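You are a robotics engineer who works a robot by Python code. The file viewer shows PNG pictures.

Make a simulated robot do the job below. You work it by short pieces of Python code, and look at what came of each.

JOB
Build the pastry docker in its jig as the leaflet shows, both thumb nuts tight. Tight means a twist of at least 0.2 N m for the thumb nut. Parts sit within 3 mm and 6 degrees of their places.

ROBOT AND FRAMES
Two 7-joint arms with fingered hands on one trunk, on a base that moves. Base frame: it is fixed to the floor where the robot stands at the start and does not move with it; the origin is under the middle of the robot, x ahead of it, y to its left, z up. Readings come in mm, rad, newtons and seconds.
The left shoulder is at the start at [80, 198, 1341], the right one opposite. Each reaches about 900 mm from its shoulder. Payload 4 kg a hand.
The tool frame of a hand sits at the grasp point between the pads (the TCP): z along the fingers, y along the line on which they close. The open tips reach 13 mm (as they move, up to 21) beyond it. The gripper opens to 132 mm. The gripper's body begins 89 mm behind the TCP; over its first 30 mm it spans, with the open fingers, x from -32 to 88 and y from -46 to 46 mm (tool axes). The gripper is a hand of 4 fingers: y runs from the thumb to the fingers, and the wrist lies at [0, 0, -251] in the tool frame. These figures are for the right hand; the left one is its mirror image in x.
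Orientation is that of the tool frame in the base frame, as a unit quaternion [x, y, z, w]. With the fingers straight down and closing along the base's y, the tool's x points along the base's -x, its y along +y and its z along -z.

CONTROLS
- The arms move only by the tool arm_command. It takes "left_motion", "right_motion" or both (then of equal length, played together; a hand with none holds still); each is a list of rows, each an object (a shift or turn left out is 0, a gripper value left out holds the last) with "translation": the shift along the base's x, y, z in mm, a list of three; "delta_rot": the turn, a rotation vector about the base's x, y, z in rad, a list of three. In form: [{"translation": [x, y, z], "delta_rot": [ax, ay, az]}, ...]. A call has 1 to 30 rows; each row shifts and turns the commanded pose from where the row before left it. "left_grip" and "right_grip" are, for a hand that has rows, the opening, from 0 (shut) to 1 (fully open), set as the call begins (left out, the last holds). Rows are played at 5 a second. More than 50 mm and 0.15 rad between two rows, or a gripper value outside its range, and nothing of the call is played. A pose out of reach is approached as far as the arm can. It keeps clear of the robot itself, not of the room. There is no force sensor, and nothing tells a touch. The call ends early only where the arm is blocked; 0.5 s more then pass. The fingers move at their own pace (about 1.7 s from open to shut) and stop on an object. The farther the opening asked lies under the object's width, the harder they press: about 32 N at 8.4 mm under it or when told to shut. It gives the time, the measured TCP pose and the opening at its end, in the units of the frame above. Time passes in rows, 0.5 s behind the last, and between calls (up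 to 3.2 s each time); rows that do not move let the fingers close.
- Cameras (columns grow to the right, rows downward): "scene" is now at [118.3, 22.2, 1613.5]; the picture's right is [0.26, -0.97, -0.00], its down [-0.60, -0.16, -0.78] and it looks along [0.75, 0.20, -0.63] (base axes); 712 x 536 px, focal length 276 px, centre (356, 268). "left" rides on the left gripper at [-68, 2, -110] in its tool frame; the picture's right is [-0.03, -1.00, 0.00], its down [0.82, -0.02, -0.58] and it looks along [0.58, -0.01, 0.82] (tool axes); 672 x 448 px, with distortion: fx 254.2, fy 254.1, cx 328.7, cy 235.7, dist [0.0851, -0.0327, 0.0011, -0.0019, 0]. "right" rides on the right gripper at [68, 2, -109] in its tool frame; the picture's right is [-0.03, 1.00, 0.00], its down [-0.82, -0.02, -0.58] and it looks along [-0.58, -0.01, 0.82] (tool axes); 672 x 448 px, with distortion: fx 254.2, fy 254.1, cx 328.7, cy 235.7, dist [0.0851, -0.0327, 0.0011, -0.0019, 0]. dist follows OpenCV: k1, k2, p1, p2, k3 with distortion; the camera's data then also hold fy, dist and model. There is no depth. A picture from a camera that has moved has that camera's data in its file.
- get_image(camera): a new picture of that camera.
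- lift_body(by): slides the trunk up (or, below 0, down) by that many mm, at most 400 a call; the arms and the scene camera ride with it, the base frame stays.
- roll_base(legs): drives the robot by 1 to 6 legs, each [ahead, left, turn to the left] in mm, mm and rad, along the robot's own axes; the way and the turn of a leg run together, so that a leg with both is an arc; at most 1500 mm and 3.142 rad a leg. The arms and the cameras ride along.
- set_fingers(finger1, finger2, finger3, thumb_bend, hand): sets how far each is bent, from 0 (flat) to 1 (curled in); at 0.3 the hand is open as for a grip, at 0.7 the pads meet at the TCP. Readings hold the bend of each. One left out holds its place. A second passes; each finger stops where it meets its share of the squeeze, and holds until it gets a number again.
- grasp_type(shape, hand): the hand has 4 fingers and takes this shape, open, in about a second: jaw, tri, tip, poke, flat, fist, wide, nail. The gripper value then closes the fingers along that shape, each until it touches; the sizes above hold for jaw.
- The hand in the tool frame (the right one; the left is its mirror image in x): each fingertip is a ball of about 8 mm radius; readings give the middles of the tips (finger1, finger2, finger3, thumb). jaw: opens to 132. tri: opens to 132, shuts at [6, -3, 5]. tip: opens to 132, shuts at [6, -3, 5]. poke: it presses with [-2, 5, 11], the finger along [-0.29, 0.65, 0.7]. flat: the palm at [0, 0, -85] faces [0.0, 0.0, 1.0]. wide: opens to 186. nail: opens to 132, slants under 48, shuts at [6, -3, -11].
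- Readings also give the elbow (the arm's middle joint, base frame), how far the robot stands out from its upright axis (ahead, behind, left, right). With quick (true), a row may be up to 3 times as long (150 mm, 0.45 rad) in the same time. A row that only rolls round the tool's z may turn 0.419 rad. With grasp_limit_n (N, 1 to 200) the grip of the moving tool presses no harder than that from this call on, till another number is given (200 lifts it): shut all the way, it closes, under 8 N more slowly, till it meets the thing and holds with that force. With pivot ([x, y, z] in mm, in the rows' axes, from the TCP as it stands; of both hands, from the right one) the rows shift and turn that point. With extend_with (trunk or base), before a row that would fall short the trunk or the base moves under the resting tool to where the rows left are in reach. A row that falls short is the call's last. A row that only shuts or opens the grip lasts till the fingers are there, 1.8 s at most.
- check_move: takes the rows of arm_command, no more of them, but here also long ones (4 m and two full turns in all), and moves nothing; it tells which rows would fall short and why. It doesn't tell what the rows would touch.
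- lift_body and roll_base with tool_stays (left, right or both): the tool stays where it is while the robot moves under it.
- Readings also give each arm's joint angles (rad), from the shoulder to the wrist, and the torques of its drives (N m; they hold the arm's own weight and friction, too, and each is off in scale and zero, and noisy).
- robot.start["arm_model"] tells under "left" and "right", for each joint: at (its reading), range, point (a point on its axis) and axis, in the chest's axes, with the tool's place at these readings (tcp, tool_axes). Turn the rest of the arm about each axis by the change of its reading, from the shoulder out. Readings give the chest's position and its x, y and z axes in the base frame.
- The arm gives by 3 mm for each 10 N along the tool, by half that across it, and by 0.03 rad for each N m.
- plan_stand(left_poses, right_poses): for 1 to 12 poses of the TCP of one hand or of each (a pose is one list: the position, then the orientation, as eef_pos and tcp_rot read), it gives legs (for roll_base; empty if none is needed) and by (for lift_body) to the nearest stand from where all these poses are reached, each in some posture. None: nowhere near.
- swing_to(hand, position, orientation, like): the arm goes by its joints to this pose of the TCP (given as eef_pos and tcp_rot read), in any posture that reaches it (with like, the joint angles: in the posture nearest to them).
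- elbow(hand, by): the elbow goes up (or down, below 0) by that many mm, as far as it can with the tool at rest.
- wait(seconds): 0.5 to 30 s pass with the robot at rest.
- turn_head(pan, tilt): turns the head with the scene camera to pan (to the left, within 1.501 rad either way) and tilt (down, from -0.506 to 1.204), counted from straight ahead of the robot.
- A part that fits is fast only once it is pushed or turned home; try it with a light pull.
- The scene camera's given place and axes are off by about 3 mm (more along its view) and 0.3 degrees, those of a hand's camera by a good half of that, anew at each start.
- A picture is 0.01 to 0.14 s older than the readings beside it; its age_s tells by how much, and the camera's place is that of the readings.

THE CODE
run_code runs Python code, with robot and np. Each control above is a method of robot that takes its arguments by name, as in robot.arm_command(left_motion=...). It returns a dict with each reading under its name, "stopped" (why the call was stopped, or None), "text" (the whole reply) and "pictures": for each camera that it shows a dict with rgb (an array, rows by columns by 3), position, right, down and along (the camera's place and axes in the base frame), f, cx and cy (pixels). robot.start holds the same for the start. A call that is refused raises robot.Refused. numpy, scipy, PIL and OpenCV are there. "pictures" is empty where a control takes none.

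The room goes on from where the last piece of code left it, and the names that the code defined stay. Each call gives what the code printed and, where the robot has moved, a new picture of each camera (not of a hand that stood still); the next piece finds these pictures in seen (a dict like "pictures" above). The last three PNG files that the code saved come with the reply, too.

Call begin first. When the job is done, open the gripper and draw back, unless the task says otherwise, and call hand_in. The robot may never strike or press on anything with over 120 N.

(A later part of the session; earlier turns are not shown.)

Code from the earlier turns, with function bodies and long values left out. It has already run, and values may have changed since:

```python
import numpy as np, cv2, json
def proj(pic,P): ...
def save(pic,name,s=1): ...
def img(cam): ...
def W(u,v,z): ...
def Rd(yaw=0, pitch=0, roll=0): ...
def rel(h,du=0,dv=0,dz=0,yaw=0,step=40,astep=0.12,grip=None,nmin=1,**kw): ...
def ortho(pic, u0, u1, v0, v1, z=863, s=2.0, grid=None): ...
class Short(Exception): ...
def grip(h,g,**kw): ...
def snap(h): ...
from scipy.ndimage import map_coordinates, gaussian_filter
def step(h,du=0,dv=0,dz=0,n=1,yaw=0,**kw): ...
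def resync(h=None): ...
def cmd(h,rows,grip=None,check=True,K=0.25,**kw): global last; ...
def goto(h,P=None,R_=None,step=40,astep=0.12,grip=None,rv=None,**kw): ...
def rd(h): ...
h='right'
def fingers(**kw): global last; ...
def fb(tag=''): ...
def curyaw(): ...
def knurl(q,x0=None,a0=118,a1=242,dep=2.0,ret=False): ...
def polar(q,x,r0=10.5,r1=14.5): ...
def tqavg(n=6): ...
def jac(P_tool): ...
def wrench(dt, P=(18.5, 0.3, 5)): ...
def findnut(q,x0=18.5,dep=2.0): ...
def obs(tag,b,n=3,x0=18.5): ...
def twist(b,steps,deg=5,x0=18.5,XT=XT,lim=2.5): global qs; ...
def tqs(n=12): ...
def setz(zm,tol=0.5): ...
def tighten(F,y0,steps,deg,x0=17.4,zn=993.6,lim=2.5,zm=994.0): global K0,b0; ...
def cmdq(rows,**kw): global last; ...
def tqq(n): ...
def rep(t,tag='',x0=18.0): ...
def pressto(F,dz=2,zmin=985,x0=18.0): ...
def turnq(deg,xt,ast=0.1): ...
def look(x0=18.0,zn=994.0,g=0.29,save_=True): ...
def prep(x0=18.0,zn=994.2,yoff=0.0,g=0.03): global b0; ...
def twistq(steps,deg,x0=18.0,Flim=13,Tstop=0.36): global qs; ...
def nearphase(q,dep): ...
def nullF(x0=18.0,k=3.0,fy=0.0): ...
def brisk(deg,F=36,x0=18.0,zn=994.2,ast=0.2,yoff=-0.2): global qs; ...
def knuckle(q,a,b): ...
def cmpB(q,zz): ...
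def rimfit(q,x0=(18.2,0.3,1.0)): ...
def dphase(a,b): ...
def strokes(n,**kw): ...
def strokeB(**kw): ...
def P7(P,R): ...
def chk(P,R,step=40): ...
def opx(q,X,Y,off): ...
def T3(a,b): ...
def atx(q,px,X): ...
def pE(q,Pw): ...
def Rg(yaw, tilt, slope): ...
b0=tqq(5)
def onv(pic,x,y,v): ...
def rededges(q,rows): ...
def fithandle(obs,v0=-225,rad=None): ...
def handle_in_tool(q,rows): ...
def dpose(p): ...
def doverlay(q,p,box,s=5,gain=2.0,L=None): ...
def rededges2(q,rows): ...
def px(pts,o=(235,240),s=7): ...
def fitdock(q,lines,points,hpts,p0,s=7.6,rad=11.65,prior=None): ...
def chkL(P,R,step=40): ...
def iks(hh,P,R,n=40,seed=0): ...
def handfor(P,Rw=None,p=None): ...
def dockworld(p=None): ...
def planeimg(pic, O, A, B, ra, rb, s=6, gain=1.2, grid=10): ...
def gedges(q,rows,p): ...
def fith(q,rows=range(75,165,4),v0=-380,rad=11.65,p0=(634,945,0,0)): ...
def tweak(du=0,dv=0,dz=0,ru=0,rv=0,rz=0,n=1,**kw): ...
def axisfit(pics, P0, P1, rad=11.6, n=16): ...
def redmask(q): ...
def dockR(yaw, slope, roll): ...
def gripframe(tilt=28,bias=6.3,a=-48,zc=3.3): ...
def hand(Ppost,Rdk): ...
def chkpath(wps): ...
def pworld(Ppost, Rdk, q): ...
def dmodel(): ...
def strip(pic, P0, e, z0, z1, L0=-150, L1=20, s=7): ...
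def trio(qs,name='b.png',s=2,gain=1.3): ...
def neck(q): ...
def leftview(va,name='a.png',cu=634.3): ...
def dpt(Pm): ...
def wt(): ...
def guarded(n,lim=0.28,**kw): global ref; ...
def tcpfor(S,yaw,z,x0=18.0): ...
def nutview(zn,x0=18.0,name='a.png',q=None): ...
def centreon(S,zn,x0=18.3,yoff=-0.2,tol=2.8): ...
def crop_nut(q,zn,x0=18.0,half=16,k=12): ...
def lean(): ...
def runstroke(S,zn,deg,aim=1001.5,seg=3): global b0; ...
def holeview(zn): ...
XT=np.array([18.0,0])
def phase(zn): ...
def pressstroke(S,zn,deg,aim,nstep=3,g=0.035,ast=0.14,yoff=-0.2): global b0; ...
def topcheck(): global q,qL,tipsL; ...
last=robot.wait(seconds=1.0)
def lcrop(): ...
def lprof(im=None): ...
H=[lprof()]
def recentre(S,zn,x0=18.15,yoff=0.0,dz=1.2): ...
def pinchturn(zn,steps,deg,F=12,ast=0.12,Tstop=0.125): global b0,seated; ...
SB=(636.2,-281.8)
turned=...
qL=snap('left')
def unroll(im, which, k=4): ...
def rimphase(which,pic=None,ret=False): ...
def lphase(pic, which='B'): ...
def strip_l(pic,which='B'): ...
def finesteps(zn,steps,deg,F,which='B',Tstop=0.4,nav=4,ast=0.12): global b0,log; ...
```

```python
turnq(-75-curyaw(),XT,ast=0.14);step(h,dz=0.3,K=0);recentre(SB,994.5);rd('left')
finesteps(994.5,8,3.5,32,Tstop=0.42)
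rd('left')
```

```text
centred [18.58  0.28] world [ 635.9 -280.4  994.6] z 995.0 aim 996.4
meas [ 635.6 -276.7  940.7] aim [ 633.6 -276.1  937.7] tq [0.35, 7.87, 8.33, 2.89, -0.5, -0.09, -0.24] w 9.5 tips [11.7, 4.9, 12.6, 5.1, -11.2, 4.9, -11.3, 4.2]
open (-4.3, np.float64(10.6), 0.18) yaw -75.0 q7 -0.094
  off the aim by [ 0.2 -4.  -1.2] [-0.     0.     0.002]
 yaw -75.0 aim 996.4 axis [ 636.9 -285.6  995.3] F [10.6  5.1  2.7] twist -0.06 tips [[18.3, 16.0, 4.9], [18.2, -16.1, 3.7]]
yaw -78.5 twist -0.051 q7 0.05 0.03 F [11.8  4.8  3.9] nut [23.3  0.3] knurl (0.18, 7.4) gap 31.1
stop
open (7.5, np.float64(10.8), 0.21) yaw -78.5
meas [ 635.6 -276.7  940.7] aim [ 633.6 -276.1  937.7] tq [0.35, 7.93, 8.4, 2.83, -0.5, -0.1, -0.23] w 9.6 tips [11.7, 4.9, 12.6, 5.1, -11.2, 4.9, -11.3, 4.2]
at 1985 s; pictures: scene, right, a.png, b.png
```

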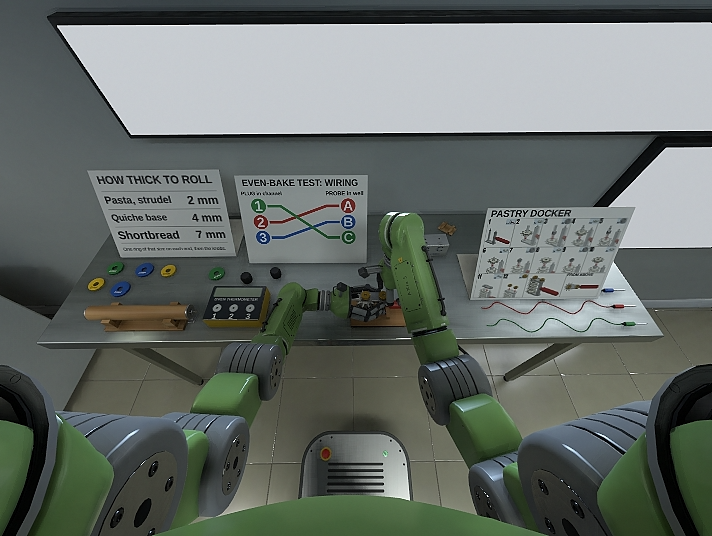

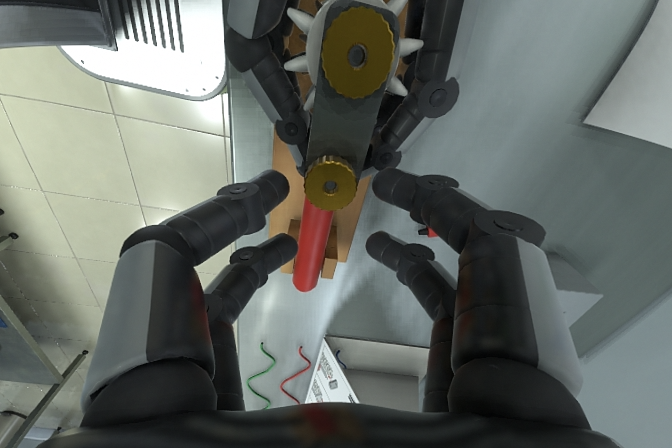

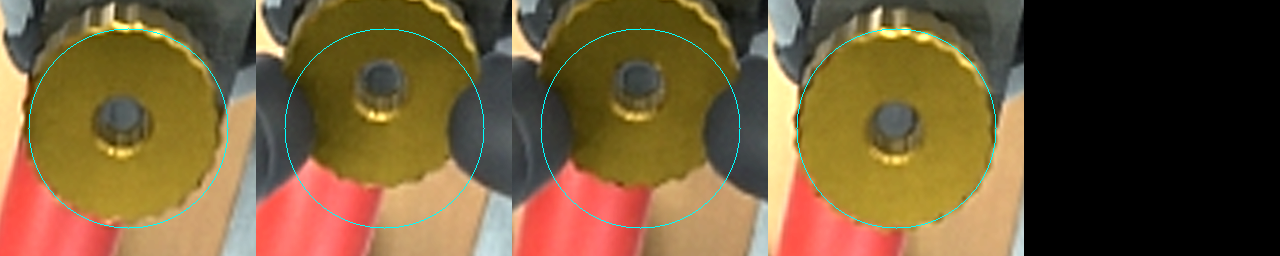

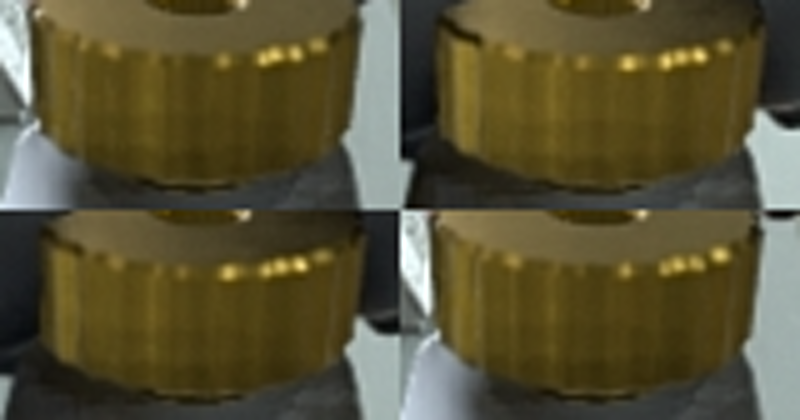

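```python
def finesteps(zn,steps,deg,F,which='B',Tstop=0.4,nav=4,ast=0.12,close=None,opn=None,xlim=2.8):
    global b0,log
    b0=tqq(8);print('open',phase(zn),'yaw %.1f'%curyaw(),'q7',b0[6].round(3));ls=[strip_l(img('left'),which)];ims=[crop_nut(snap(h),zn,k=8)];log=[]
    if close: close()
    else:
        cmd(h,[{"translation":[0,0,0]}],0.0,check=False,K=0,grasp_limit_n=min(F,12))
        if F>12: cmd(h,[{"translation":[0,0,0]}]*2,0.0,check=False,K=0,grasp_limit_n=F)
    for i in range(steps+1):
        t1=turnq(-deg,XT,ast=ast) if i else tqq(1)
        t2=tqq(nav);t=(t1+nav*t2)/(nav+1);w=wrench(t-b0,(18,0,5));q=snap(h);ims.append(crop_nut(q,zn,k=8));ls.append(strip_l(img('left'),which))
        tp=np.array(last['right_fingertips']);dep=q['tcp'][2]-zn;x=findnut(q,18.0,dep);k=knurl(q,x,a0=135,a1=225);log.append(w[5])
        print('yaw %.1f twist %.3f q7 %.2f %.2f F'%(curyaw(),w[5],(t1-b0)[6],(t2-b0)[6]),w[:3].round(1),'nut',x[:2].round(1),'knurl',k[1:],'gap %.1f'%(tp[0,1]-tp[3,1]))
        if tp[0,1]-tp[3,1]<30.5 or abs(x[0]-18.1)>xlim or w[5]>Tstop: print('stop');break
    if opn: opn()
    else: grip(h,0.29,K=0)
    print('open',phase(zn),'yaw %.1f'%curyaw());ims.append(crop_nut(snap(h),zn,k=8));ls.append(strip_l(img('left'),which))
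    while len(ims)%5: ims.append(0*ims[0])
    save(np.vstack([np.hstack(ims[i:i+5]) for i in range(0,len(ims),5)]),'a.png')
    while len(ls)%2: ls.append(0*ls[0])
    n=len(ls)//2;save(np.hstack([np.vstack(ls[:n]),np.vstack(ls[n:])]),'b.png',5 if which=='B' else 4)
turnq(-98-curyaw(),XT,ast=0.14);recentre(SB,994.5,x0=17.9)
finesteps(994.5,7,3.0,30,Tstop=0.36)
```

```text
centred [18.13  0.41] world [ 636.2 -282.5  994.5] z 996.1 aim 996.4
open (0.8, np.float64(8.4), 0.21) yaw -98.0 q7 -0.096
yaw -98.0 twist -0.027 q7 0.01 -0.00 F [ 0.   1.6 -2.7] nut [18.   0.3] knurl (0.2, 1.4) gap 33.0
yaw -101.0 twist 0.063 q7 0.14 0.08 F [ 1.8  1.4 -3.4] nut [18.2  0.4] knurl (0.16, -2.1) gap 33.8
yaw -104.0 twist 0.136 q7 0.15 0.15 F [-0.6  0.6 -4.6] nut [17.8  0.7] knurl (0.21, -2.9) gap 33.8
yaw -107.0 twist 0.153 q7 0.16 0.17 F [-1.6  0.5 -4.7] nut [17.9  0.8] knurl (0.24, -2.6) gap 33.8
yaw -110.0 twist 0.205 q7 0.31 0.23 F [ 2.5  1.9 -0.7] nut [16.7  0.7] knurl (0.15, -1.4) gap 33.8
yaw -113.0 twist 0.159 q7 0.18 0.19 F [ 2.1  1.2 -3.4] nut [17.5  0.6] knurl (0.21, -2.9) gap 33.8
yaw -116.0 twist 0.165 q7 0.24 0.20 F [ 2.7  1.8 -3.1] nut [17.4  0.6] knurl (0.1, -2.7) gap 33.8
yaw -119.0 twist 0.187 q7 0.25 0.21 F [ 3.1  1.4 -3.4] nut [17.9  0.4] knurl (0.11, -4.5) gap 33.8
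open (-5.5, np.float64(8.4), 0.14) yaw -119.0
at 2016 s; pictures: scene, right, a.png, b.png
```

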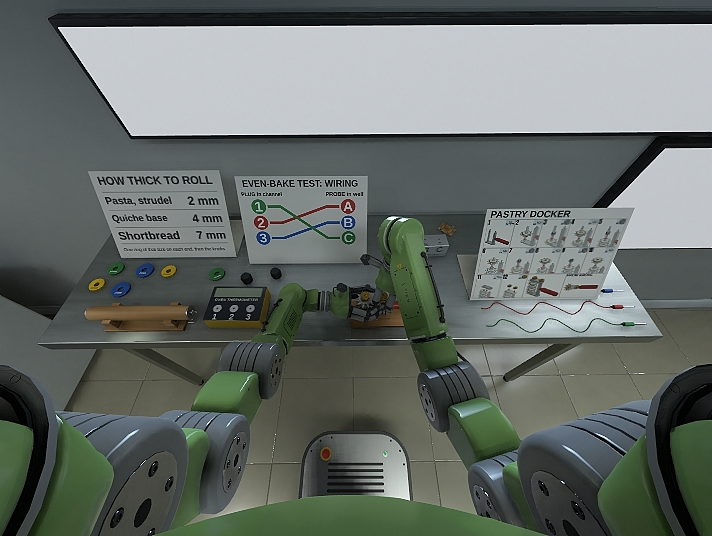

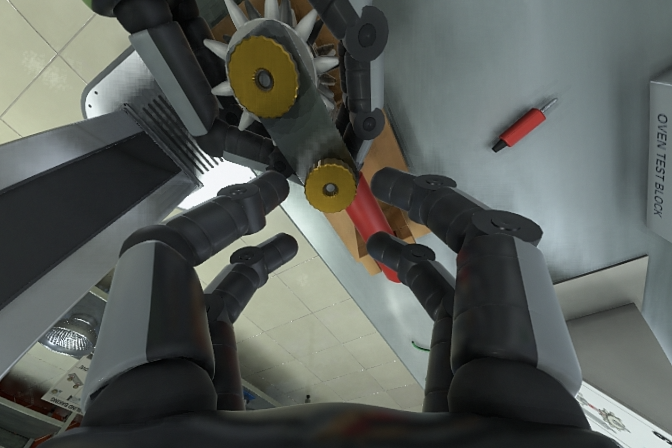

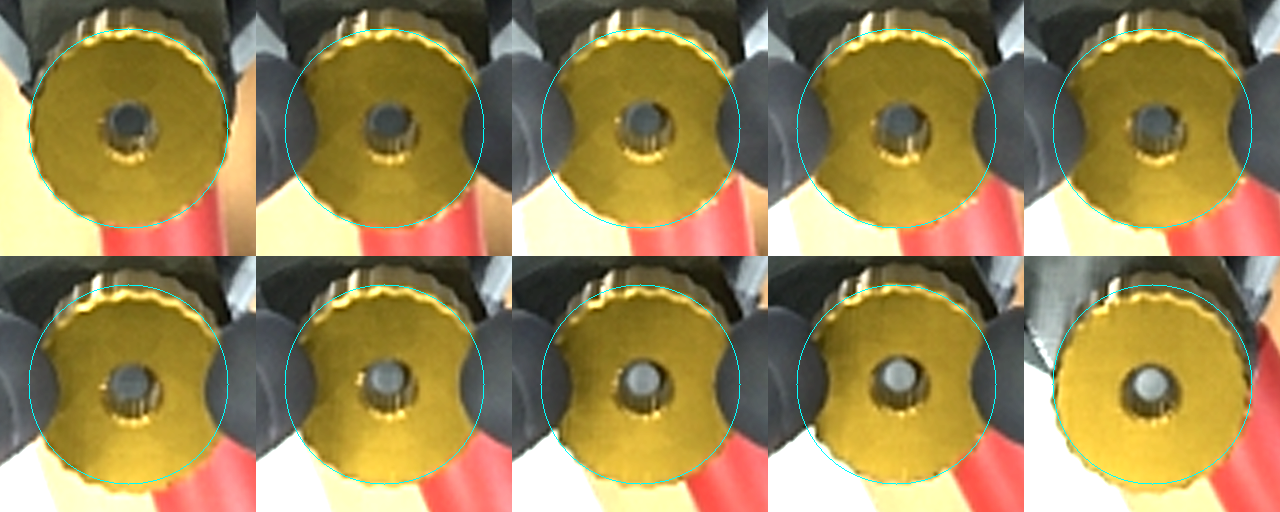

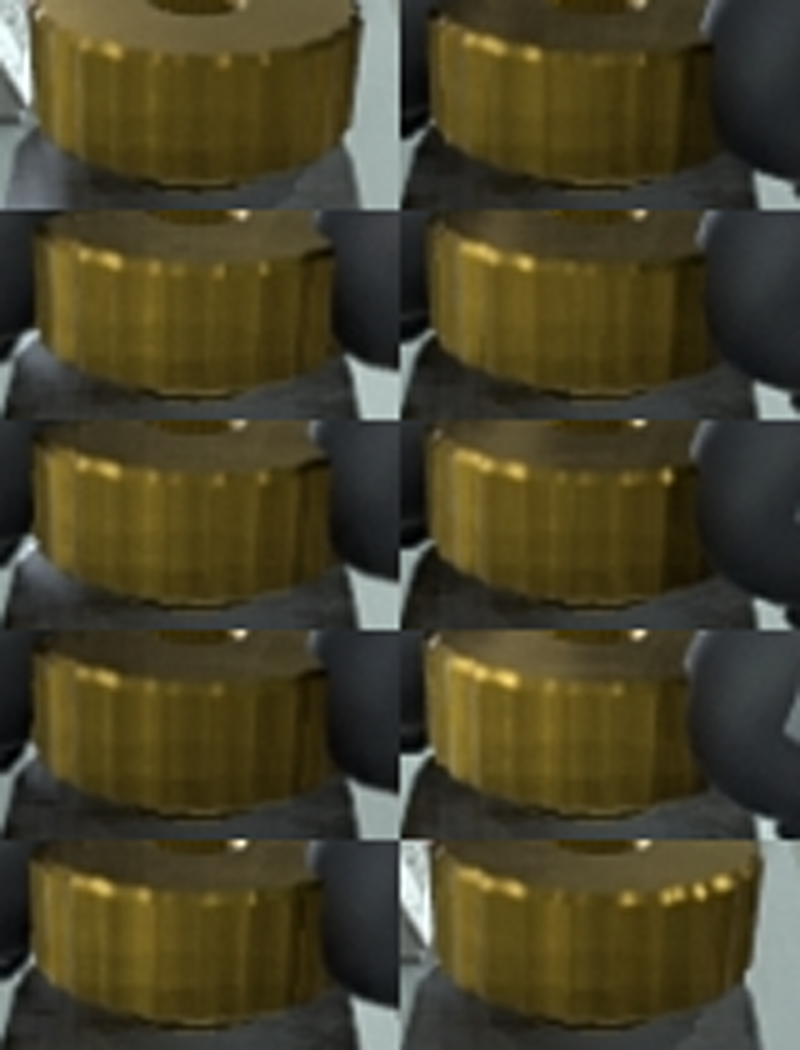

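```python
def toflats(yaw,S,zn,x0=17.9):
    turnq(yaw-curyaw(),XT,ast=0.14);recentre(S,zn,x0=x0)
    p_=phase(zn)[0];print('phase',p_)
    if abs(p_)>5: raise Short('knurl phase off')
    if abs(p_)>1.2: turnq(-p_,XT);recentre(S,zn,x0=x0)
toflats(-68,SB,994.5)
finesteps(994.5,11,5.0,30,Tstop=0.36,nav=3);H.append(lprof());print(H[-1])
```

```text
centred [18.08 -0.29] world [ 636.  -282.7  994.5] z 995.8 aim 996.4
phase 1.9
centred [18.06 -0.28] world [ 636.2 -282.7  994.6] z 995.4 aim 996.4
open (0.5, np.float64(10.1), 0.18) yaw -69.9 q7 -0.111
yaw -69.9 twist -0.119 q7 -0.17 -0.11 F [ 1.6 -0.1 -1.3] nut [17.9 -0.3] knurl (0.17, 0.7) gap 33.9
yaw -74.9 twist -0.012 q7 0.05 0.01 F [ 3.3  1.6 -1.8] nut [18.2 -0.6] knurl (0.19, -6.3) gap 33.0
yaw -79.9 twist 0.208 q7 0.24 0.25 F [ 3.8  2.3 -1.7] nut [17.9 -0.7] knurl (0.12, -6.1) gap 32.6
yaw -84.9 twist 0.218 q7 0.23 0.24 F [ 3.5  0.7 -3.3] nut [18.6 -0.4] knurl (0.17, -6.2) gap 32.6
yaw -89.9 twist 0.226 q7 0.26 0.24 F [ 3.1  0.9 -2.5] nut [18.6 -0.6] knurl (0.19, -7.3) gap 32.6
yaw -94.9 twist 0.229 q7 0.26 0.24 F [ 3.5  0.7 -0.8] nut [18.2 -0.3] knurl (0.14, -5.7) gap 32.6
yaw -99.9 twist 0.297 q7 0.26 0.32 F [ 2.3  0.  -2.6] nut [17.8 -0.4] knurl (0.19, 6.2) gap 32.6
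yaw -104.9 twist 0.329 q7 0.34 0.33 F [ 2.5  0.3 -2.4] nut [18.5 -0.3] knurl (0.13, 7.2) gap 32.6
yaw -109.9 twist 0.232 q7 0.18 0.25 F [ 1.7 -0.4 -4.9] nut [17.  -0.3] knurl (0.19, 6.3) gap 33.0
yaw -114.9 twist 0.287 q7 0.26 0.29 F [-2.1 -0.4 -7. ] nut [17.7 -0.6] knurl (0.22, 3.5) gap 33.0
yaw -119.9 twist 0.356 q7 0.27 0.39 F [-0.  -0.2 -6.3] nut [17.8 -0.7] knurl (0.18, 1.9) gap 33.0
yaw -124.9 twist 0.405 q7 0.41 0.41 F [ 0.8 -0.1 -4. ] nut [18.  -0.7] knurl (0.17, 2.0) gap 33.0
stop
open (0.6, np.float64(5.3), 0.16) yaw -124.9
[ 94.34 141.16 148.74]
at 2050 s; pictures: scene, right, a.png, b.png
```

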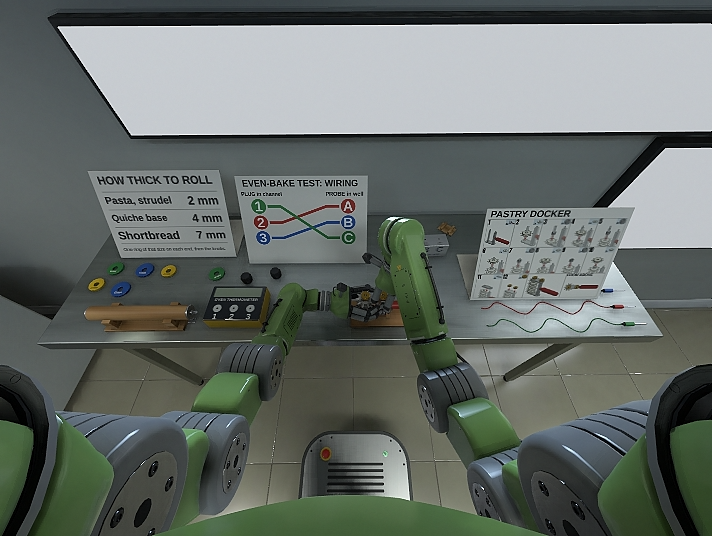

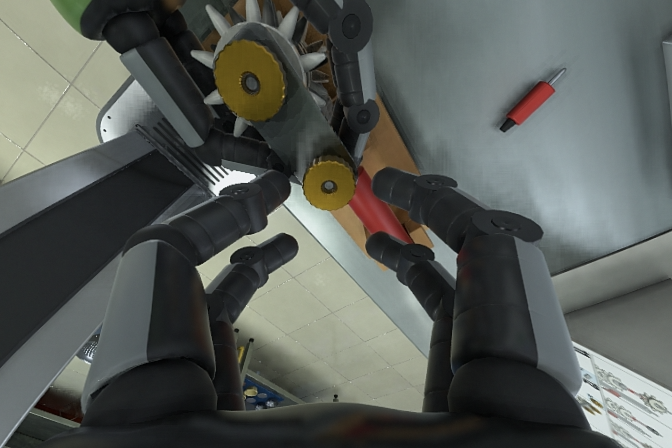

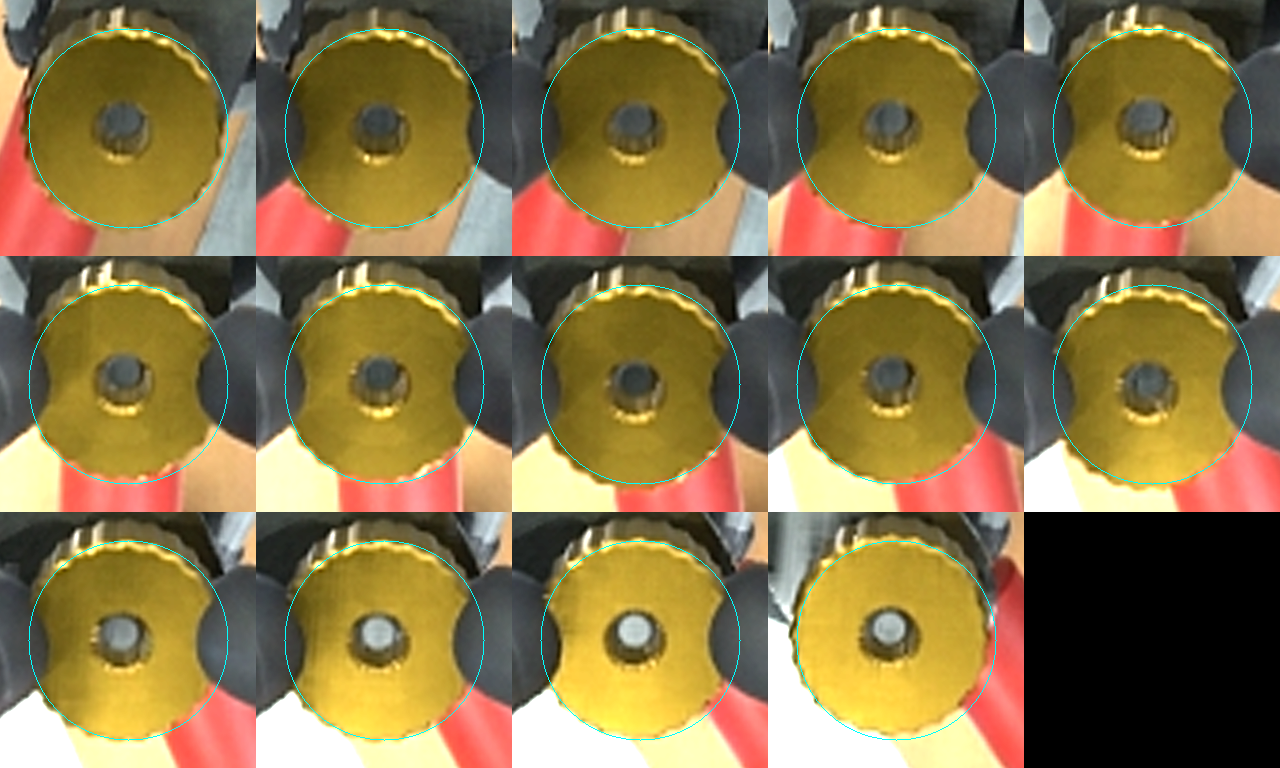

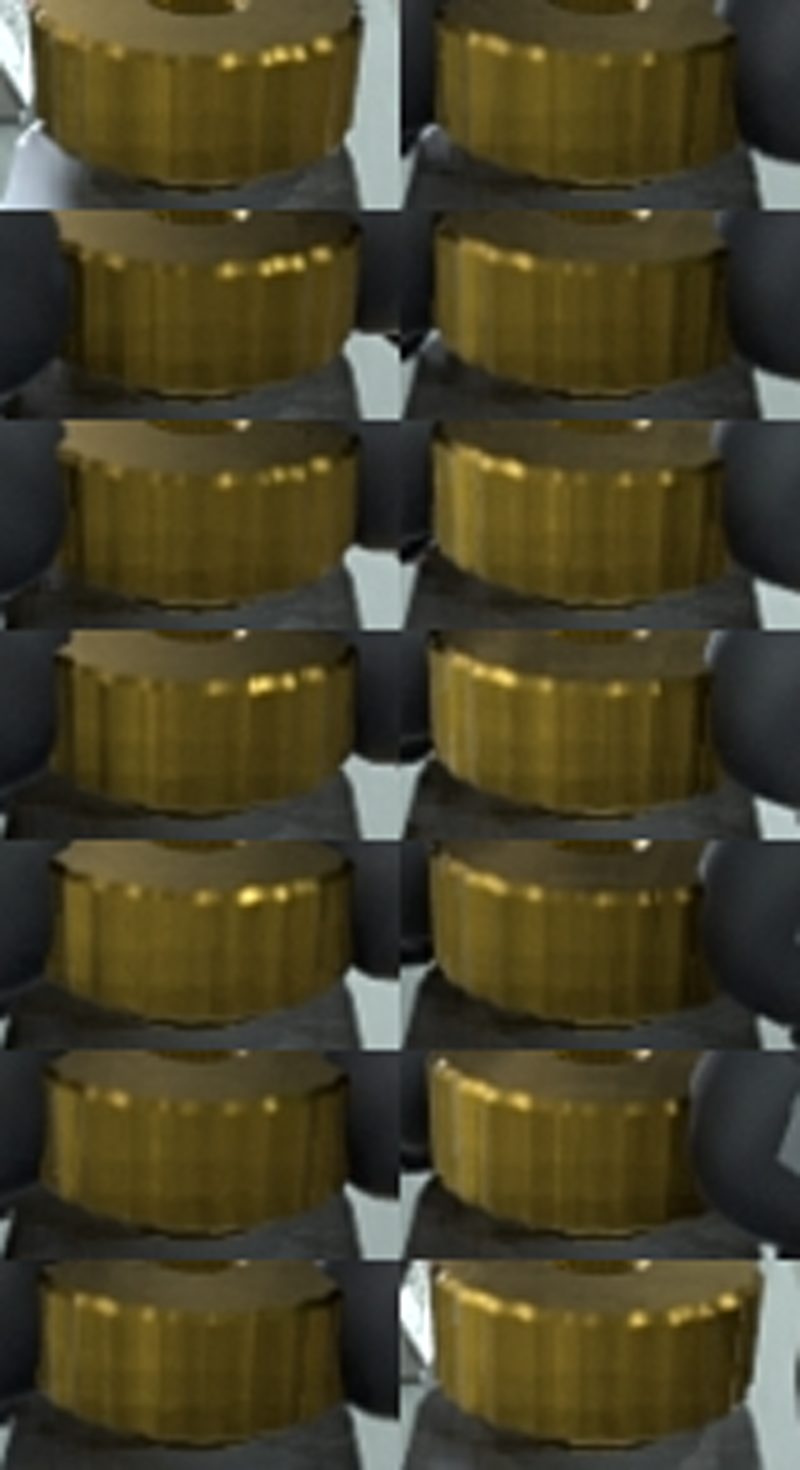

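```python
rel(h,dz=22,step=8,K=0)
turnq(-90-curyaw(),XT,ast=0.14);resync(h)
SA=(636.2,-232.0)
print(chk(tcpfor(SA,-90,1016),Rd(-90)));print(chk(tcpfor(SA,-90,995.5),Rd(-90)))
goto(h,tcpfor(SA,-90,1016),Rd(-90),step=10);step(h,n=1,K=0)
last=robot.set_fingers(finger2=0.46,finger3=0.46,hand='right');fb();print(last['right_fingertips'])
q0,x=centreon(SA,994.2,x0=18.0,yoff=0.0);print(phase(994.2))
nutview(994.2);save(img('left'),'b.png',2)
```

```text
every row is in reach
right fingertips at the last pose, as now bent (base frame): [[680.0, 178.0, 1010.0], [700.0, 148.0, 1010.0], [655.0, 118.0, 1010.0], [635.0, 148.0, 1010.0]]
every row is in reach
right fingertips at the last pose, as now bent (base frame): [[680.0, 178.0, 990.0], [700.0, 148.0, 990.0], [655.0, 118.0, 989.0], [635.0, 148.0, 989.0]]
 t 2055.1 bend [0.58, 0.46, 0.46, 0.58] tips [[26.5, 5.2], [47.6, 5.6], [-47.2, 5.4], [-27.9, 5.3]]
[[18.4, 26.5, 5.2], [-17.7, 47.6, 5.6], [-18.4, -47.2, 5.4], [18.2, -27.9, 5.3]]
centred [18.19  0.13] world [ 635.4 -231.4  994.2] z 1015.6
(7.1, np.float64(6.9), 0.01)
at 2055 s; pictures: scene, right, a.png, b.png
```

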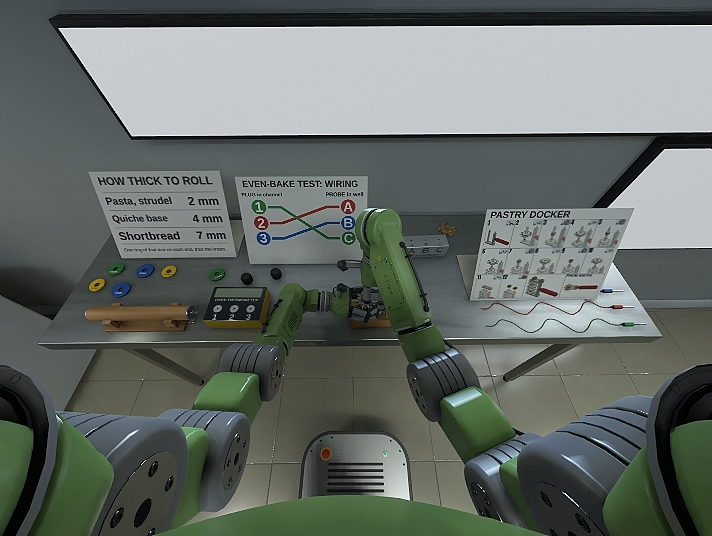

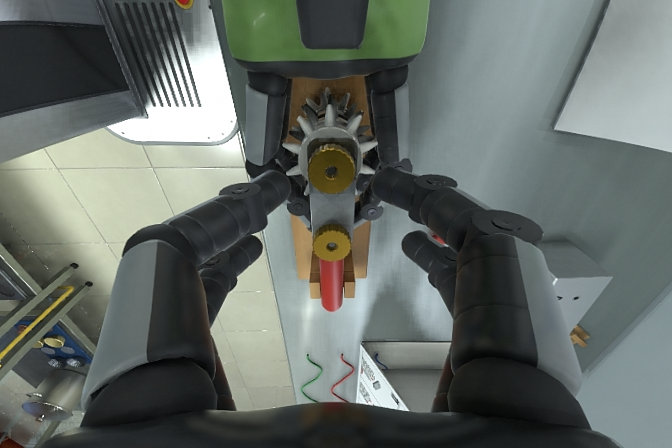

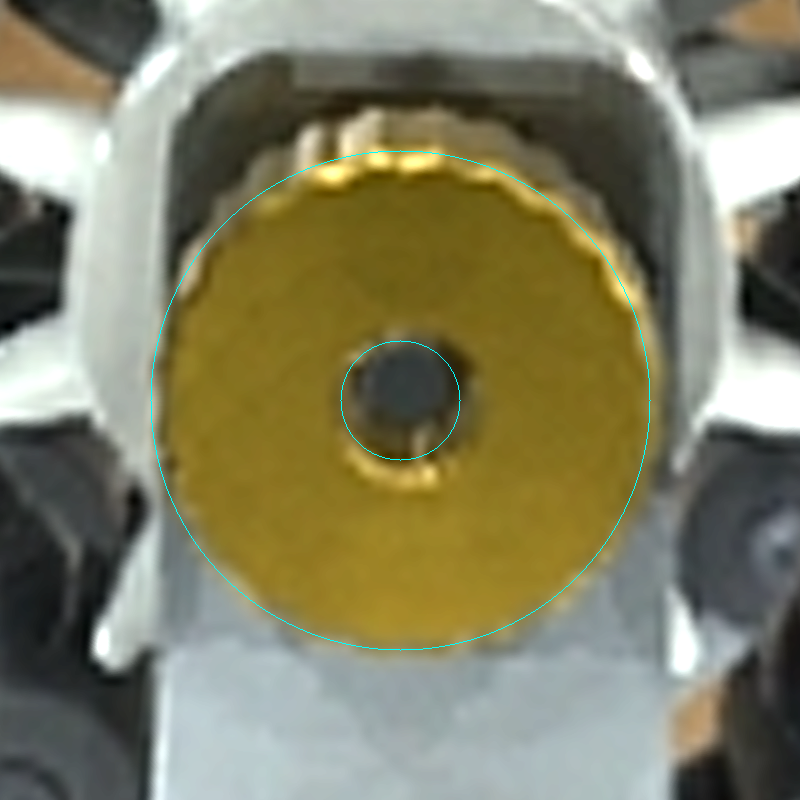

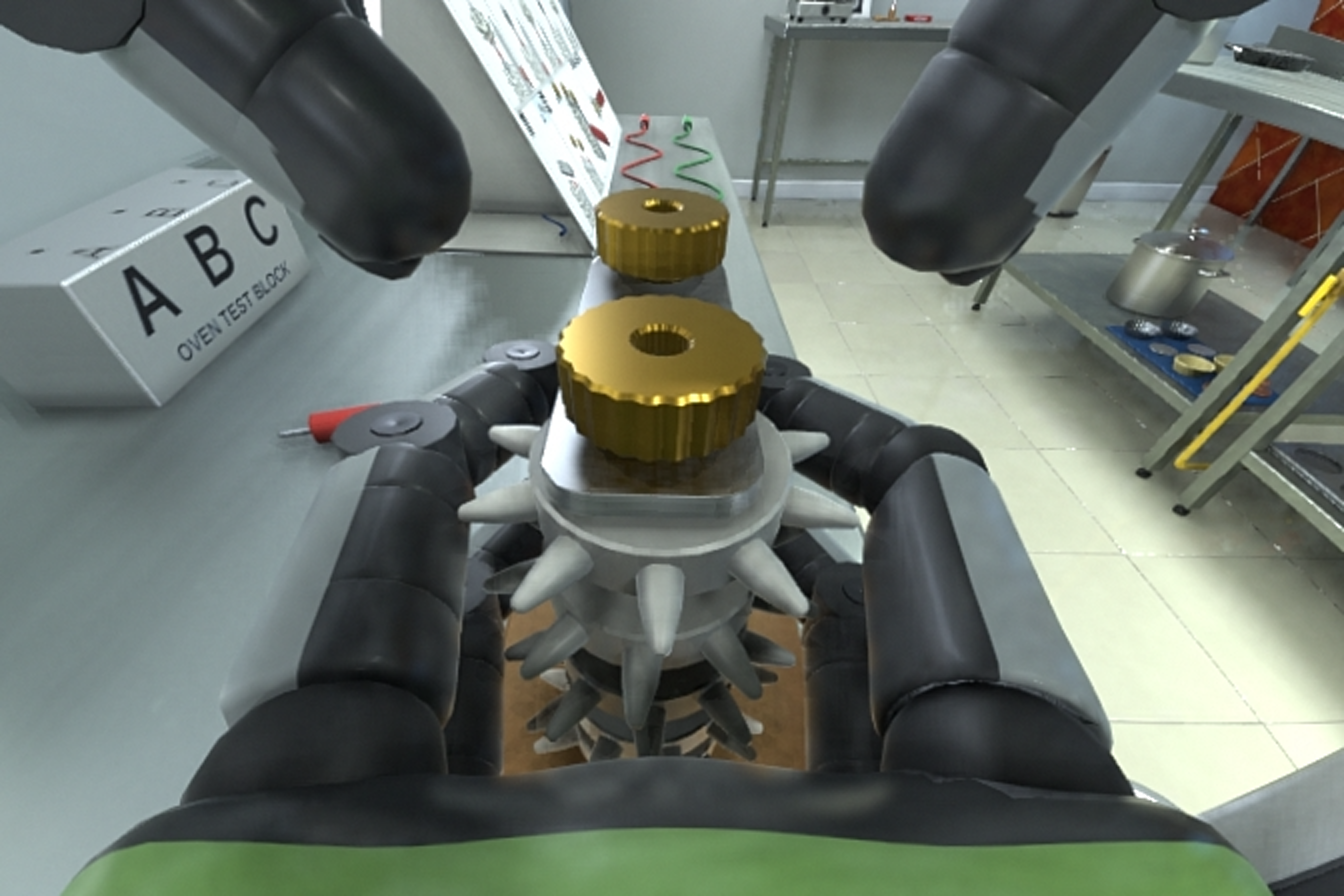

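```python
def nutA_angle(im):
    # phase of the scalloped lower outline of nut A in the left picture (deg, mod 15)
    g=im.astype(float);gold=(g[...,0]+g[...,1]-2*g[...,2])/(g.sum(2)+20)
    cols=np.arange(300,363);p=np.clip((gold[212:240,cols]-0.22)/0.16,0,1).sum(0)
    a=np.arcsin((cols-331.0)/58.0);A=np.c_[np.cos(24*a),np.sin(24*a),np.ones_like(a),a,a*a,a**4]
    c=np.linalg.lstsq(A,p,rcond=None)[0];return round(float(np.degrees(np.arctan2(c[1],c[0]))/24),1),round(float(np.hypot(c[0],c[1])),2)
print(nutA_angle(img('left')['rgb']))
turnq(-68-curyaw(),XT,ast=0.12);q0,x=centreon(SA,994.2,x0=18.0,yoff=0.0)
d=995.7-q0['tcp'][2];cmdq([{'translation':[0,0,d/5]}]*5);step(h,n=1,K=0);rd(h)
recentre(SA,994.2,x0=17.9)
cmdq([{'translation':[0,0,0]}],grasp_limit_n=16)
b0=tqq(8);print('q7',b0[6]);LS=[]
def stepA(deg,nav=3):
    t1=turnq(-deg,XT) if deg else tqq(1)
    t2=tqq(nav);t=(t1+nav*t2)/(nav+1);w=wrench(t-b0,(18,0,5));q=snap(h);pl=img('left');LS.append(strip_l(pl,'A'))
    tp=np.array(last['right_fingertips']);dep=q['tcp'][2]-994.2;x=findnut(q,18.0,dep);gap=tp[0,1]-tp[3,1]
    print('yaw %.1f twist %.3f q7 %.2f %.2f F'%(curyaw(),w[5],(t1-b0)[6],(t2-b0)[6]),w[:3].round(1),'nut',x[:2].round(1),'angle',nutA_angle(pl['rgb']),'gap %.1f'%gap)
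    return w[5],x,gap
fingers(finger1=0.65,thumb_bend=0.65);fb()
T_,x,gap=stepA(0)
nutview(994.2);save(img('left'),'b.png',2)
```

```text
(3.9, 0.51)
centred [17.59 -0.16] world [ 635.9 -231.   994.2] z 1014.9
meas [ 642.1 -249.8  996. ] aim [ 642.1 -247.9  996.7] tq [-1.62, 9.44, 9.12, 11.47, -0.12, -0.09, -0.12] w 39.2 tips [26.5, 5.2, 47.6, 5.6, -47.2, 5.4, -27.9, 5.3]
centred [17.85  0.47] world [ 635.2 -231.3  994.2] z 996.7 aim 996.7
q7 -0.08625000000000001
 t 2065.2 bend [0.62, 0.46, 0.46, 0.66] tips [[20.2, 6.9], [47.6, 5.6], [-47.2, 5.4], [-16.1, 5.5]]
yaw -68.0 twist 0.025 q7 0.05 0.06 F [-0.1  1.5 -0.8] nut [17.7  1.3] angle (5.9, 1.76) gap 36.5
at 2066 s; pictures: scene, right, a.png, b.png
```

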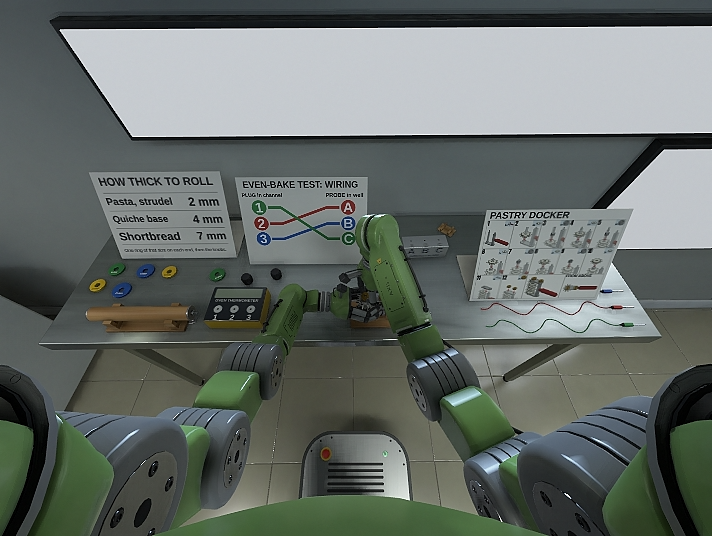

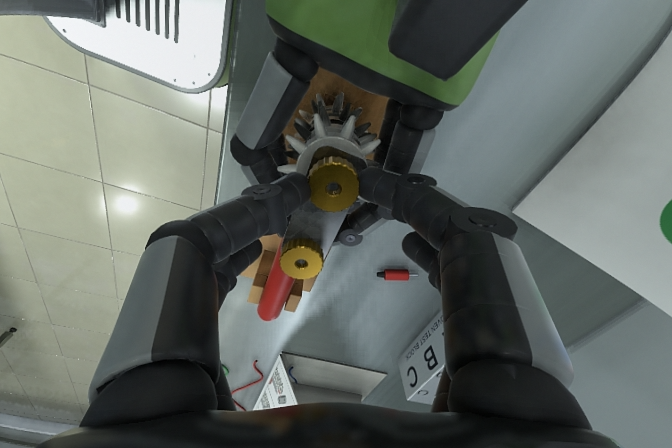

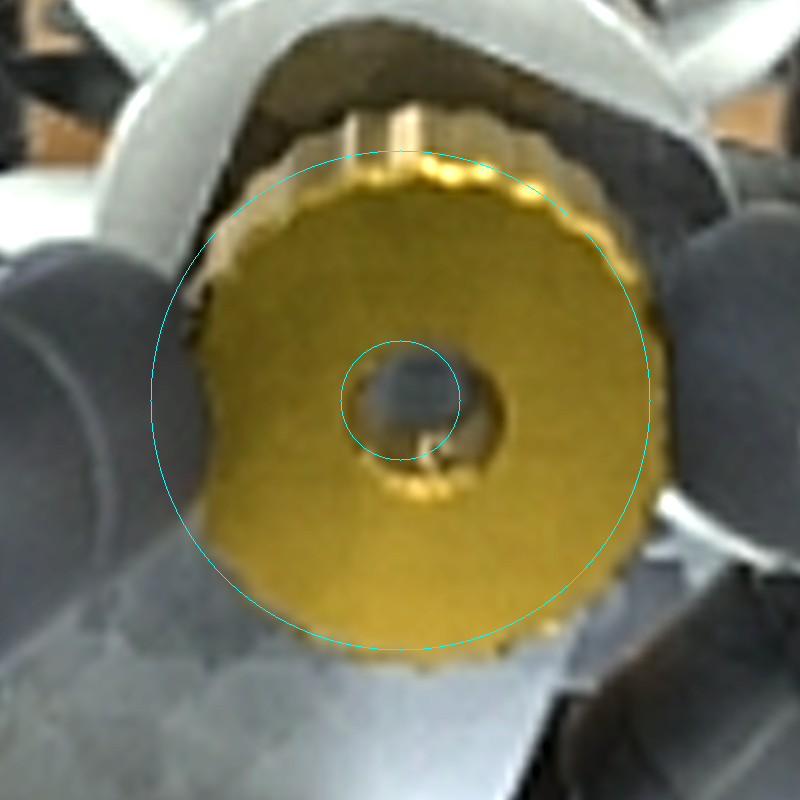

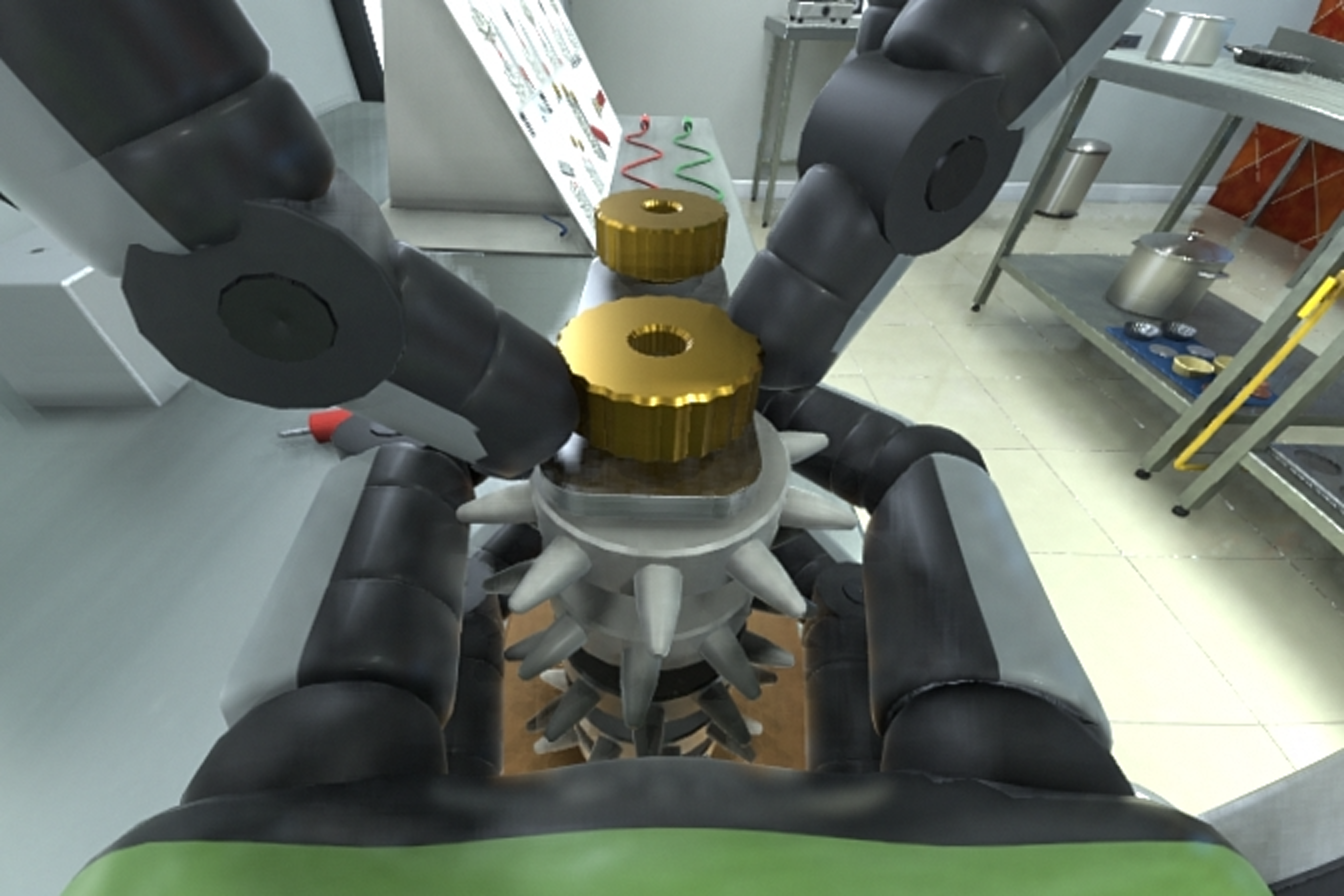

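```python
def nutA_angle(im):
    lum=gaussian_filter(im.astype(float)[...,:2].mean(2),(0.6,0.5));cols=np.arange(304,358);p=[]
    for c_ in cols:
        a=np.arcsin((c_-330.5)/60.0);r0=int(round(203-30*(1-np.cos(a))*1.15));d=np.log(lum[r0-5:r0+4,c_]+5)-np.log(lum[r0-3:r0+6,c_]+5)
        w=np.clip(d-0.3*d.max(),0,None)**2;p.append(r0-4+(w*np.arange(9)).sum()/(w.sum()+1e-9))
    p=np.array(p);a=np.arcsin((cols-330.5)/60.0);A=np.c_[np.cos(24*a),np.sin(24*a),np.ones_like(a),a,a*a]
    c=np.linalg.lstsq(A,p,rcond=None)[0];return round(float(np.degrees(np.arctan2(c[1],c[0]))/24),1),round(float(np.hypot(c[0],c[1])),2)
def sheet(ls,name='b.png',s=3.5,nc=3):
    ls=list(ls)
    while len(ls)%nc: ls.append(0*ls[0])
    save(np.vstack([np.hstack(ls[i:i+nc]) for i in range(0,len(ls),nc)]),name,s)
fingers(finger1=0.68,thumb_bend=0.68);fb()
T_,x,gap=stepA(0)
for i in range(7):
    if abs(x[0]-18)>2.8 or gap<30.5 or T_>0.12: break
    T_,x,gap=stepA(5)
fb();sheet(LS);nutview(994.2)
```

```text
t 2067.7 bend [0.64, 0.46, 0.46, 0.66] tips [[18.2, 7.3], [47.6, 5.6], [-47.2, 5.4], [-14.6, 4.9]]
yaw -68.0 twist 0.030 q7 0.03 0.03 F [-4.6  0.1  1.4] nut [14.1  0.3] angle (-6.3, 0.66) gap 31.7
 t 2070.4 bend [0.65, 0.46, 0.46, 0.65] tips [[15.4, 6.9], [47.6, 5.6], [-47.2, 5.4], [-16.3, 4.2]]
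at 2070 s; pictures: scene, right, b.png, a.png
```

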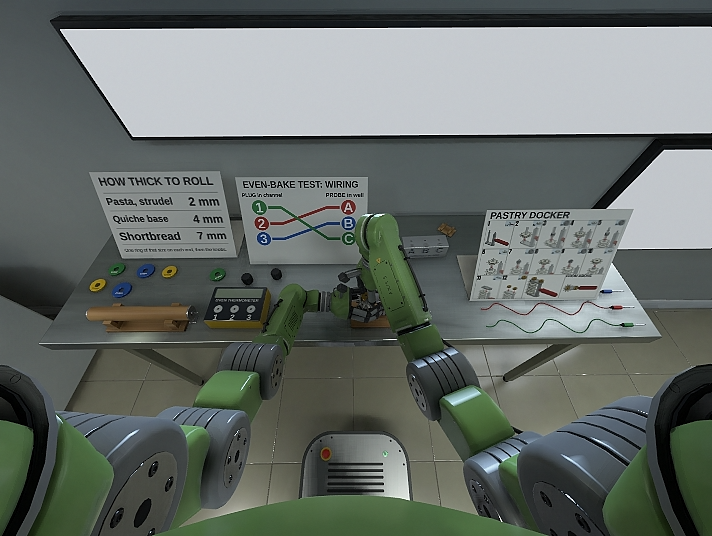

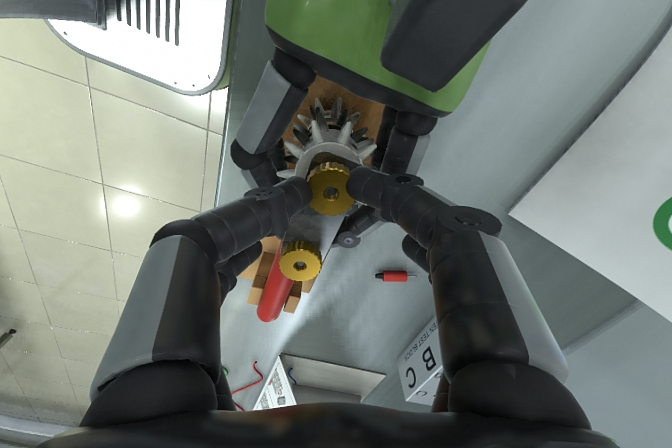

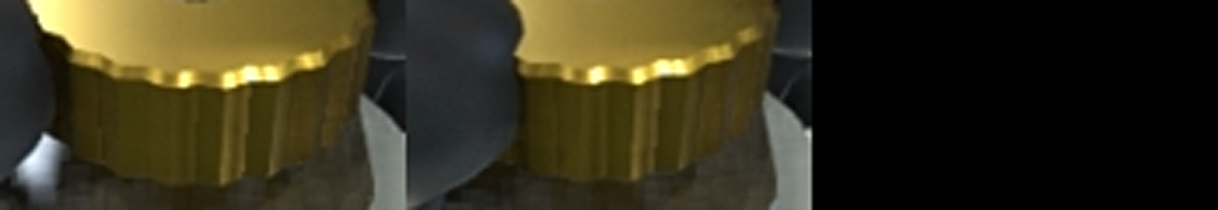

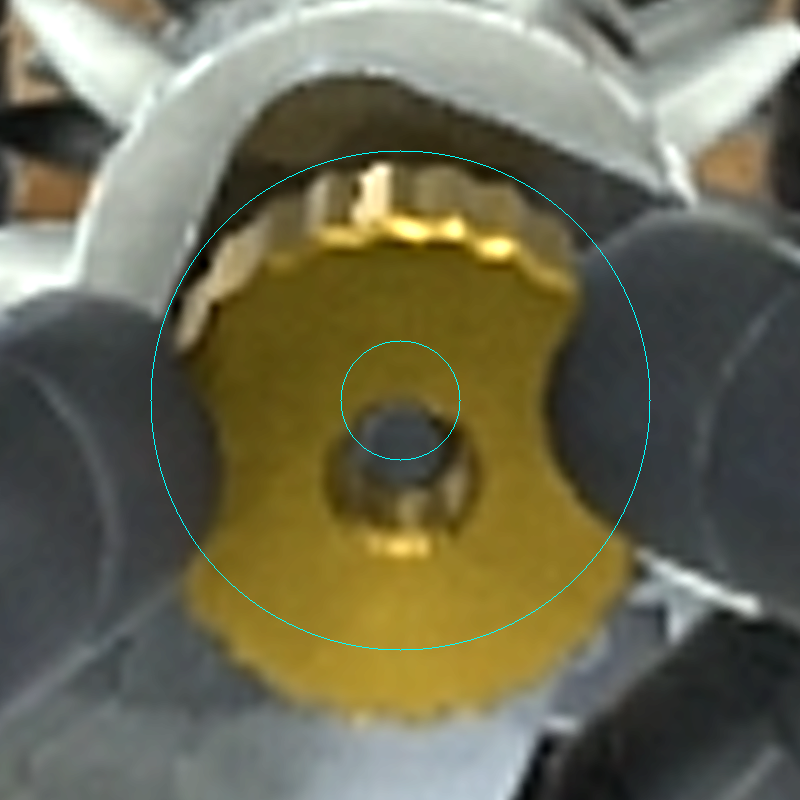

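```python
fingers(finger1=0.58,thumb_bend=0.58);fb()
turnq(-86-curyaw(),XT);step(h,dz=-0.4,K=0);recentre(SA,994.2,x0=18.0,yoff=0.0)
cmdq([{'translation':[0,0,0]}],grasp_limit_n=30)
b0=tqq(8);print('q7',b0[6]);LS=[strip_l(img('left'),'A')];print(nutA_angle(img('left')['rgb']))
fingers(finger1=0.65,thumb_bend=0.65);fb()
T_,x,gap=stepA(0,2)
if abs(x[0]-18)<2 and gap<35.6:
    fingers(finger1=0.71,thumb_bend=0.71);fb()
    T_,x,gap=stepA(0)
sheet(LS);nutview(994.2)
```

```text
t 2071.5 bend [0.57, 0.46, 0.46, 0.57] tips [[28.2, 6.2], [47.6, 5.6], [-47.2, 5.4], [-29.7, 4.7]]
centred [17.92  0.14] world [ 635.4 -231.7  994.2] z 995.2 aim 996.3
q7 -0.08250000000000002
(-4.8, 0.5)
 t 2076.9 bend [0.64, 0.46, 0.46, 0.65] tips [[17.4, 6.5], [47.6, 5.6], [-47.2, 5.4], [-16.7, 4.8]]
yaw -86.0 twist -0.038 q7 -0.04 -0.04 F [-0.1 -0.1 -0.8] nut [18.3  0.3] angle (-4.6, 0.49) gap 34.1
 t 2078.7 bend [0.62, 0.46, 0.46, 0.69] tips [[19.8, 7.9], [47.6, 5.6], [-47.2, 5.4], [-14.3, 8.0]]
yaw -86.0 twist -0.006 q7 0.11 0.05 F [0.8 4.2 5.5] nut [17.   2.2] angle (6.3, 0.61) gap 34.1
at 2080 s; pictures: scene, right, b.png, a.png
```

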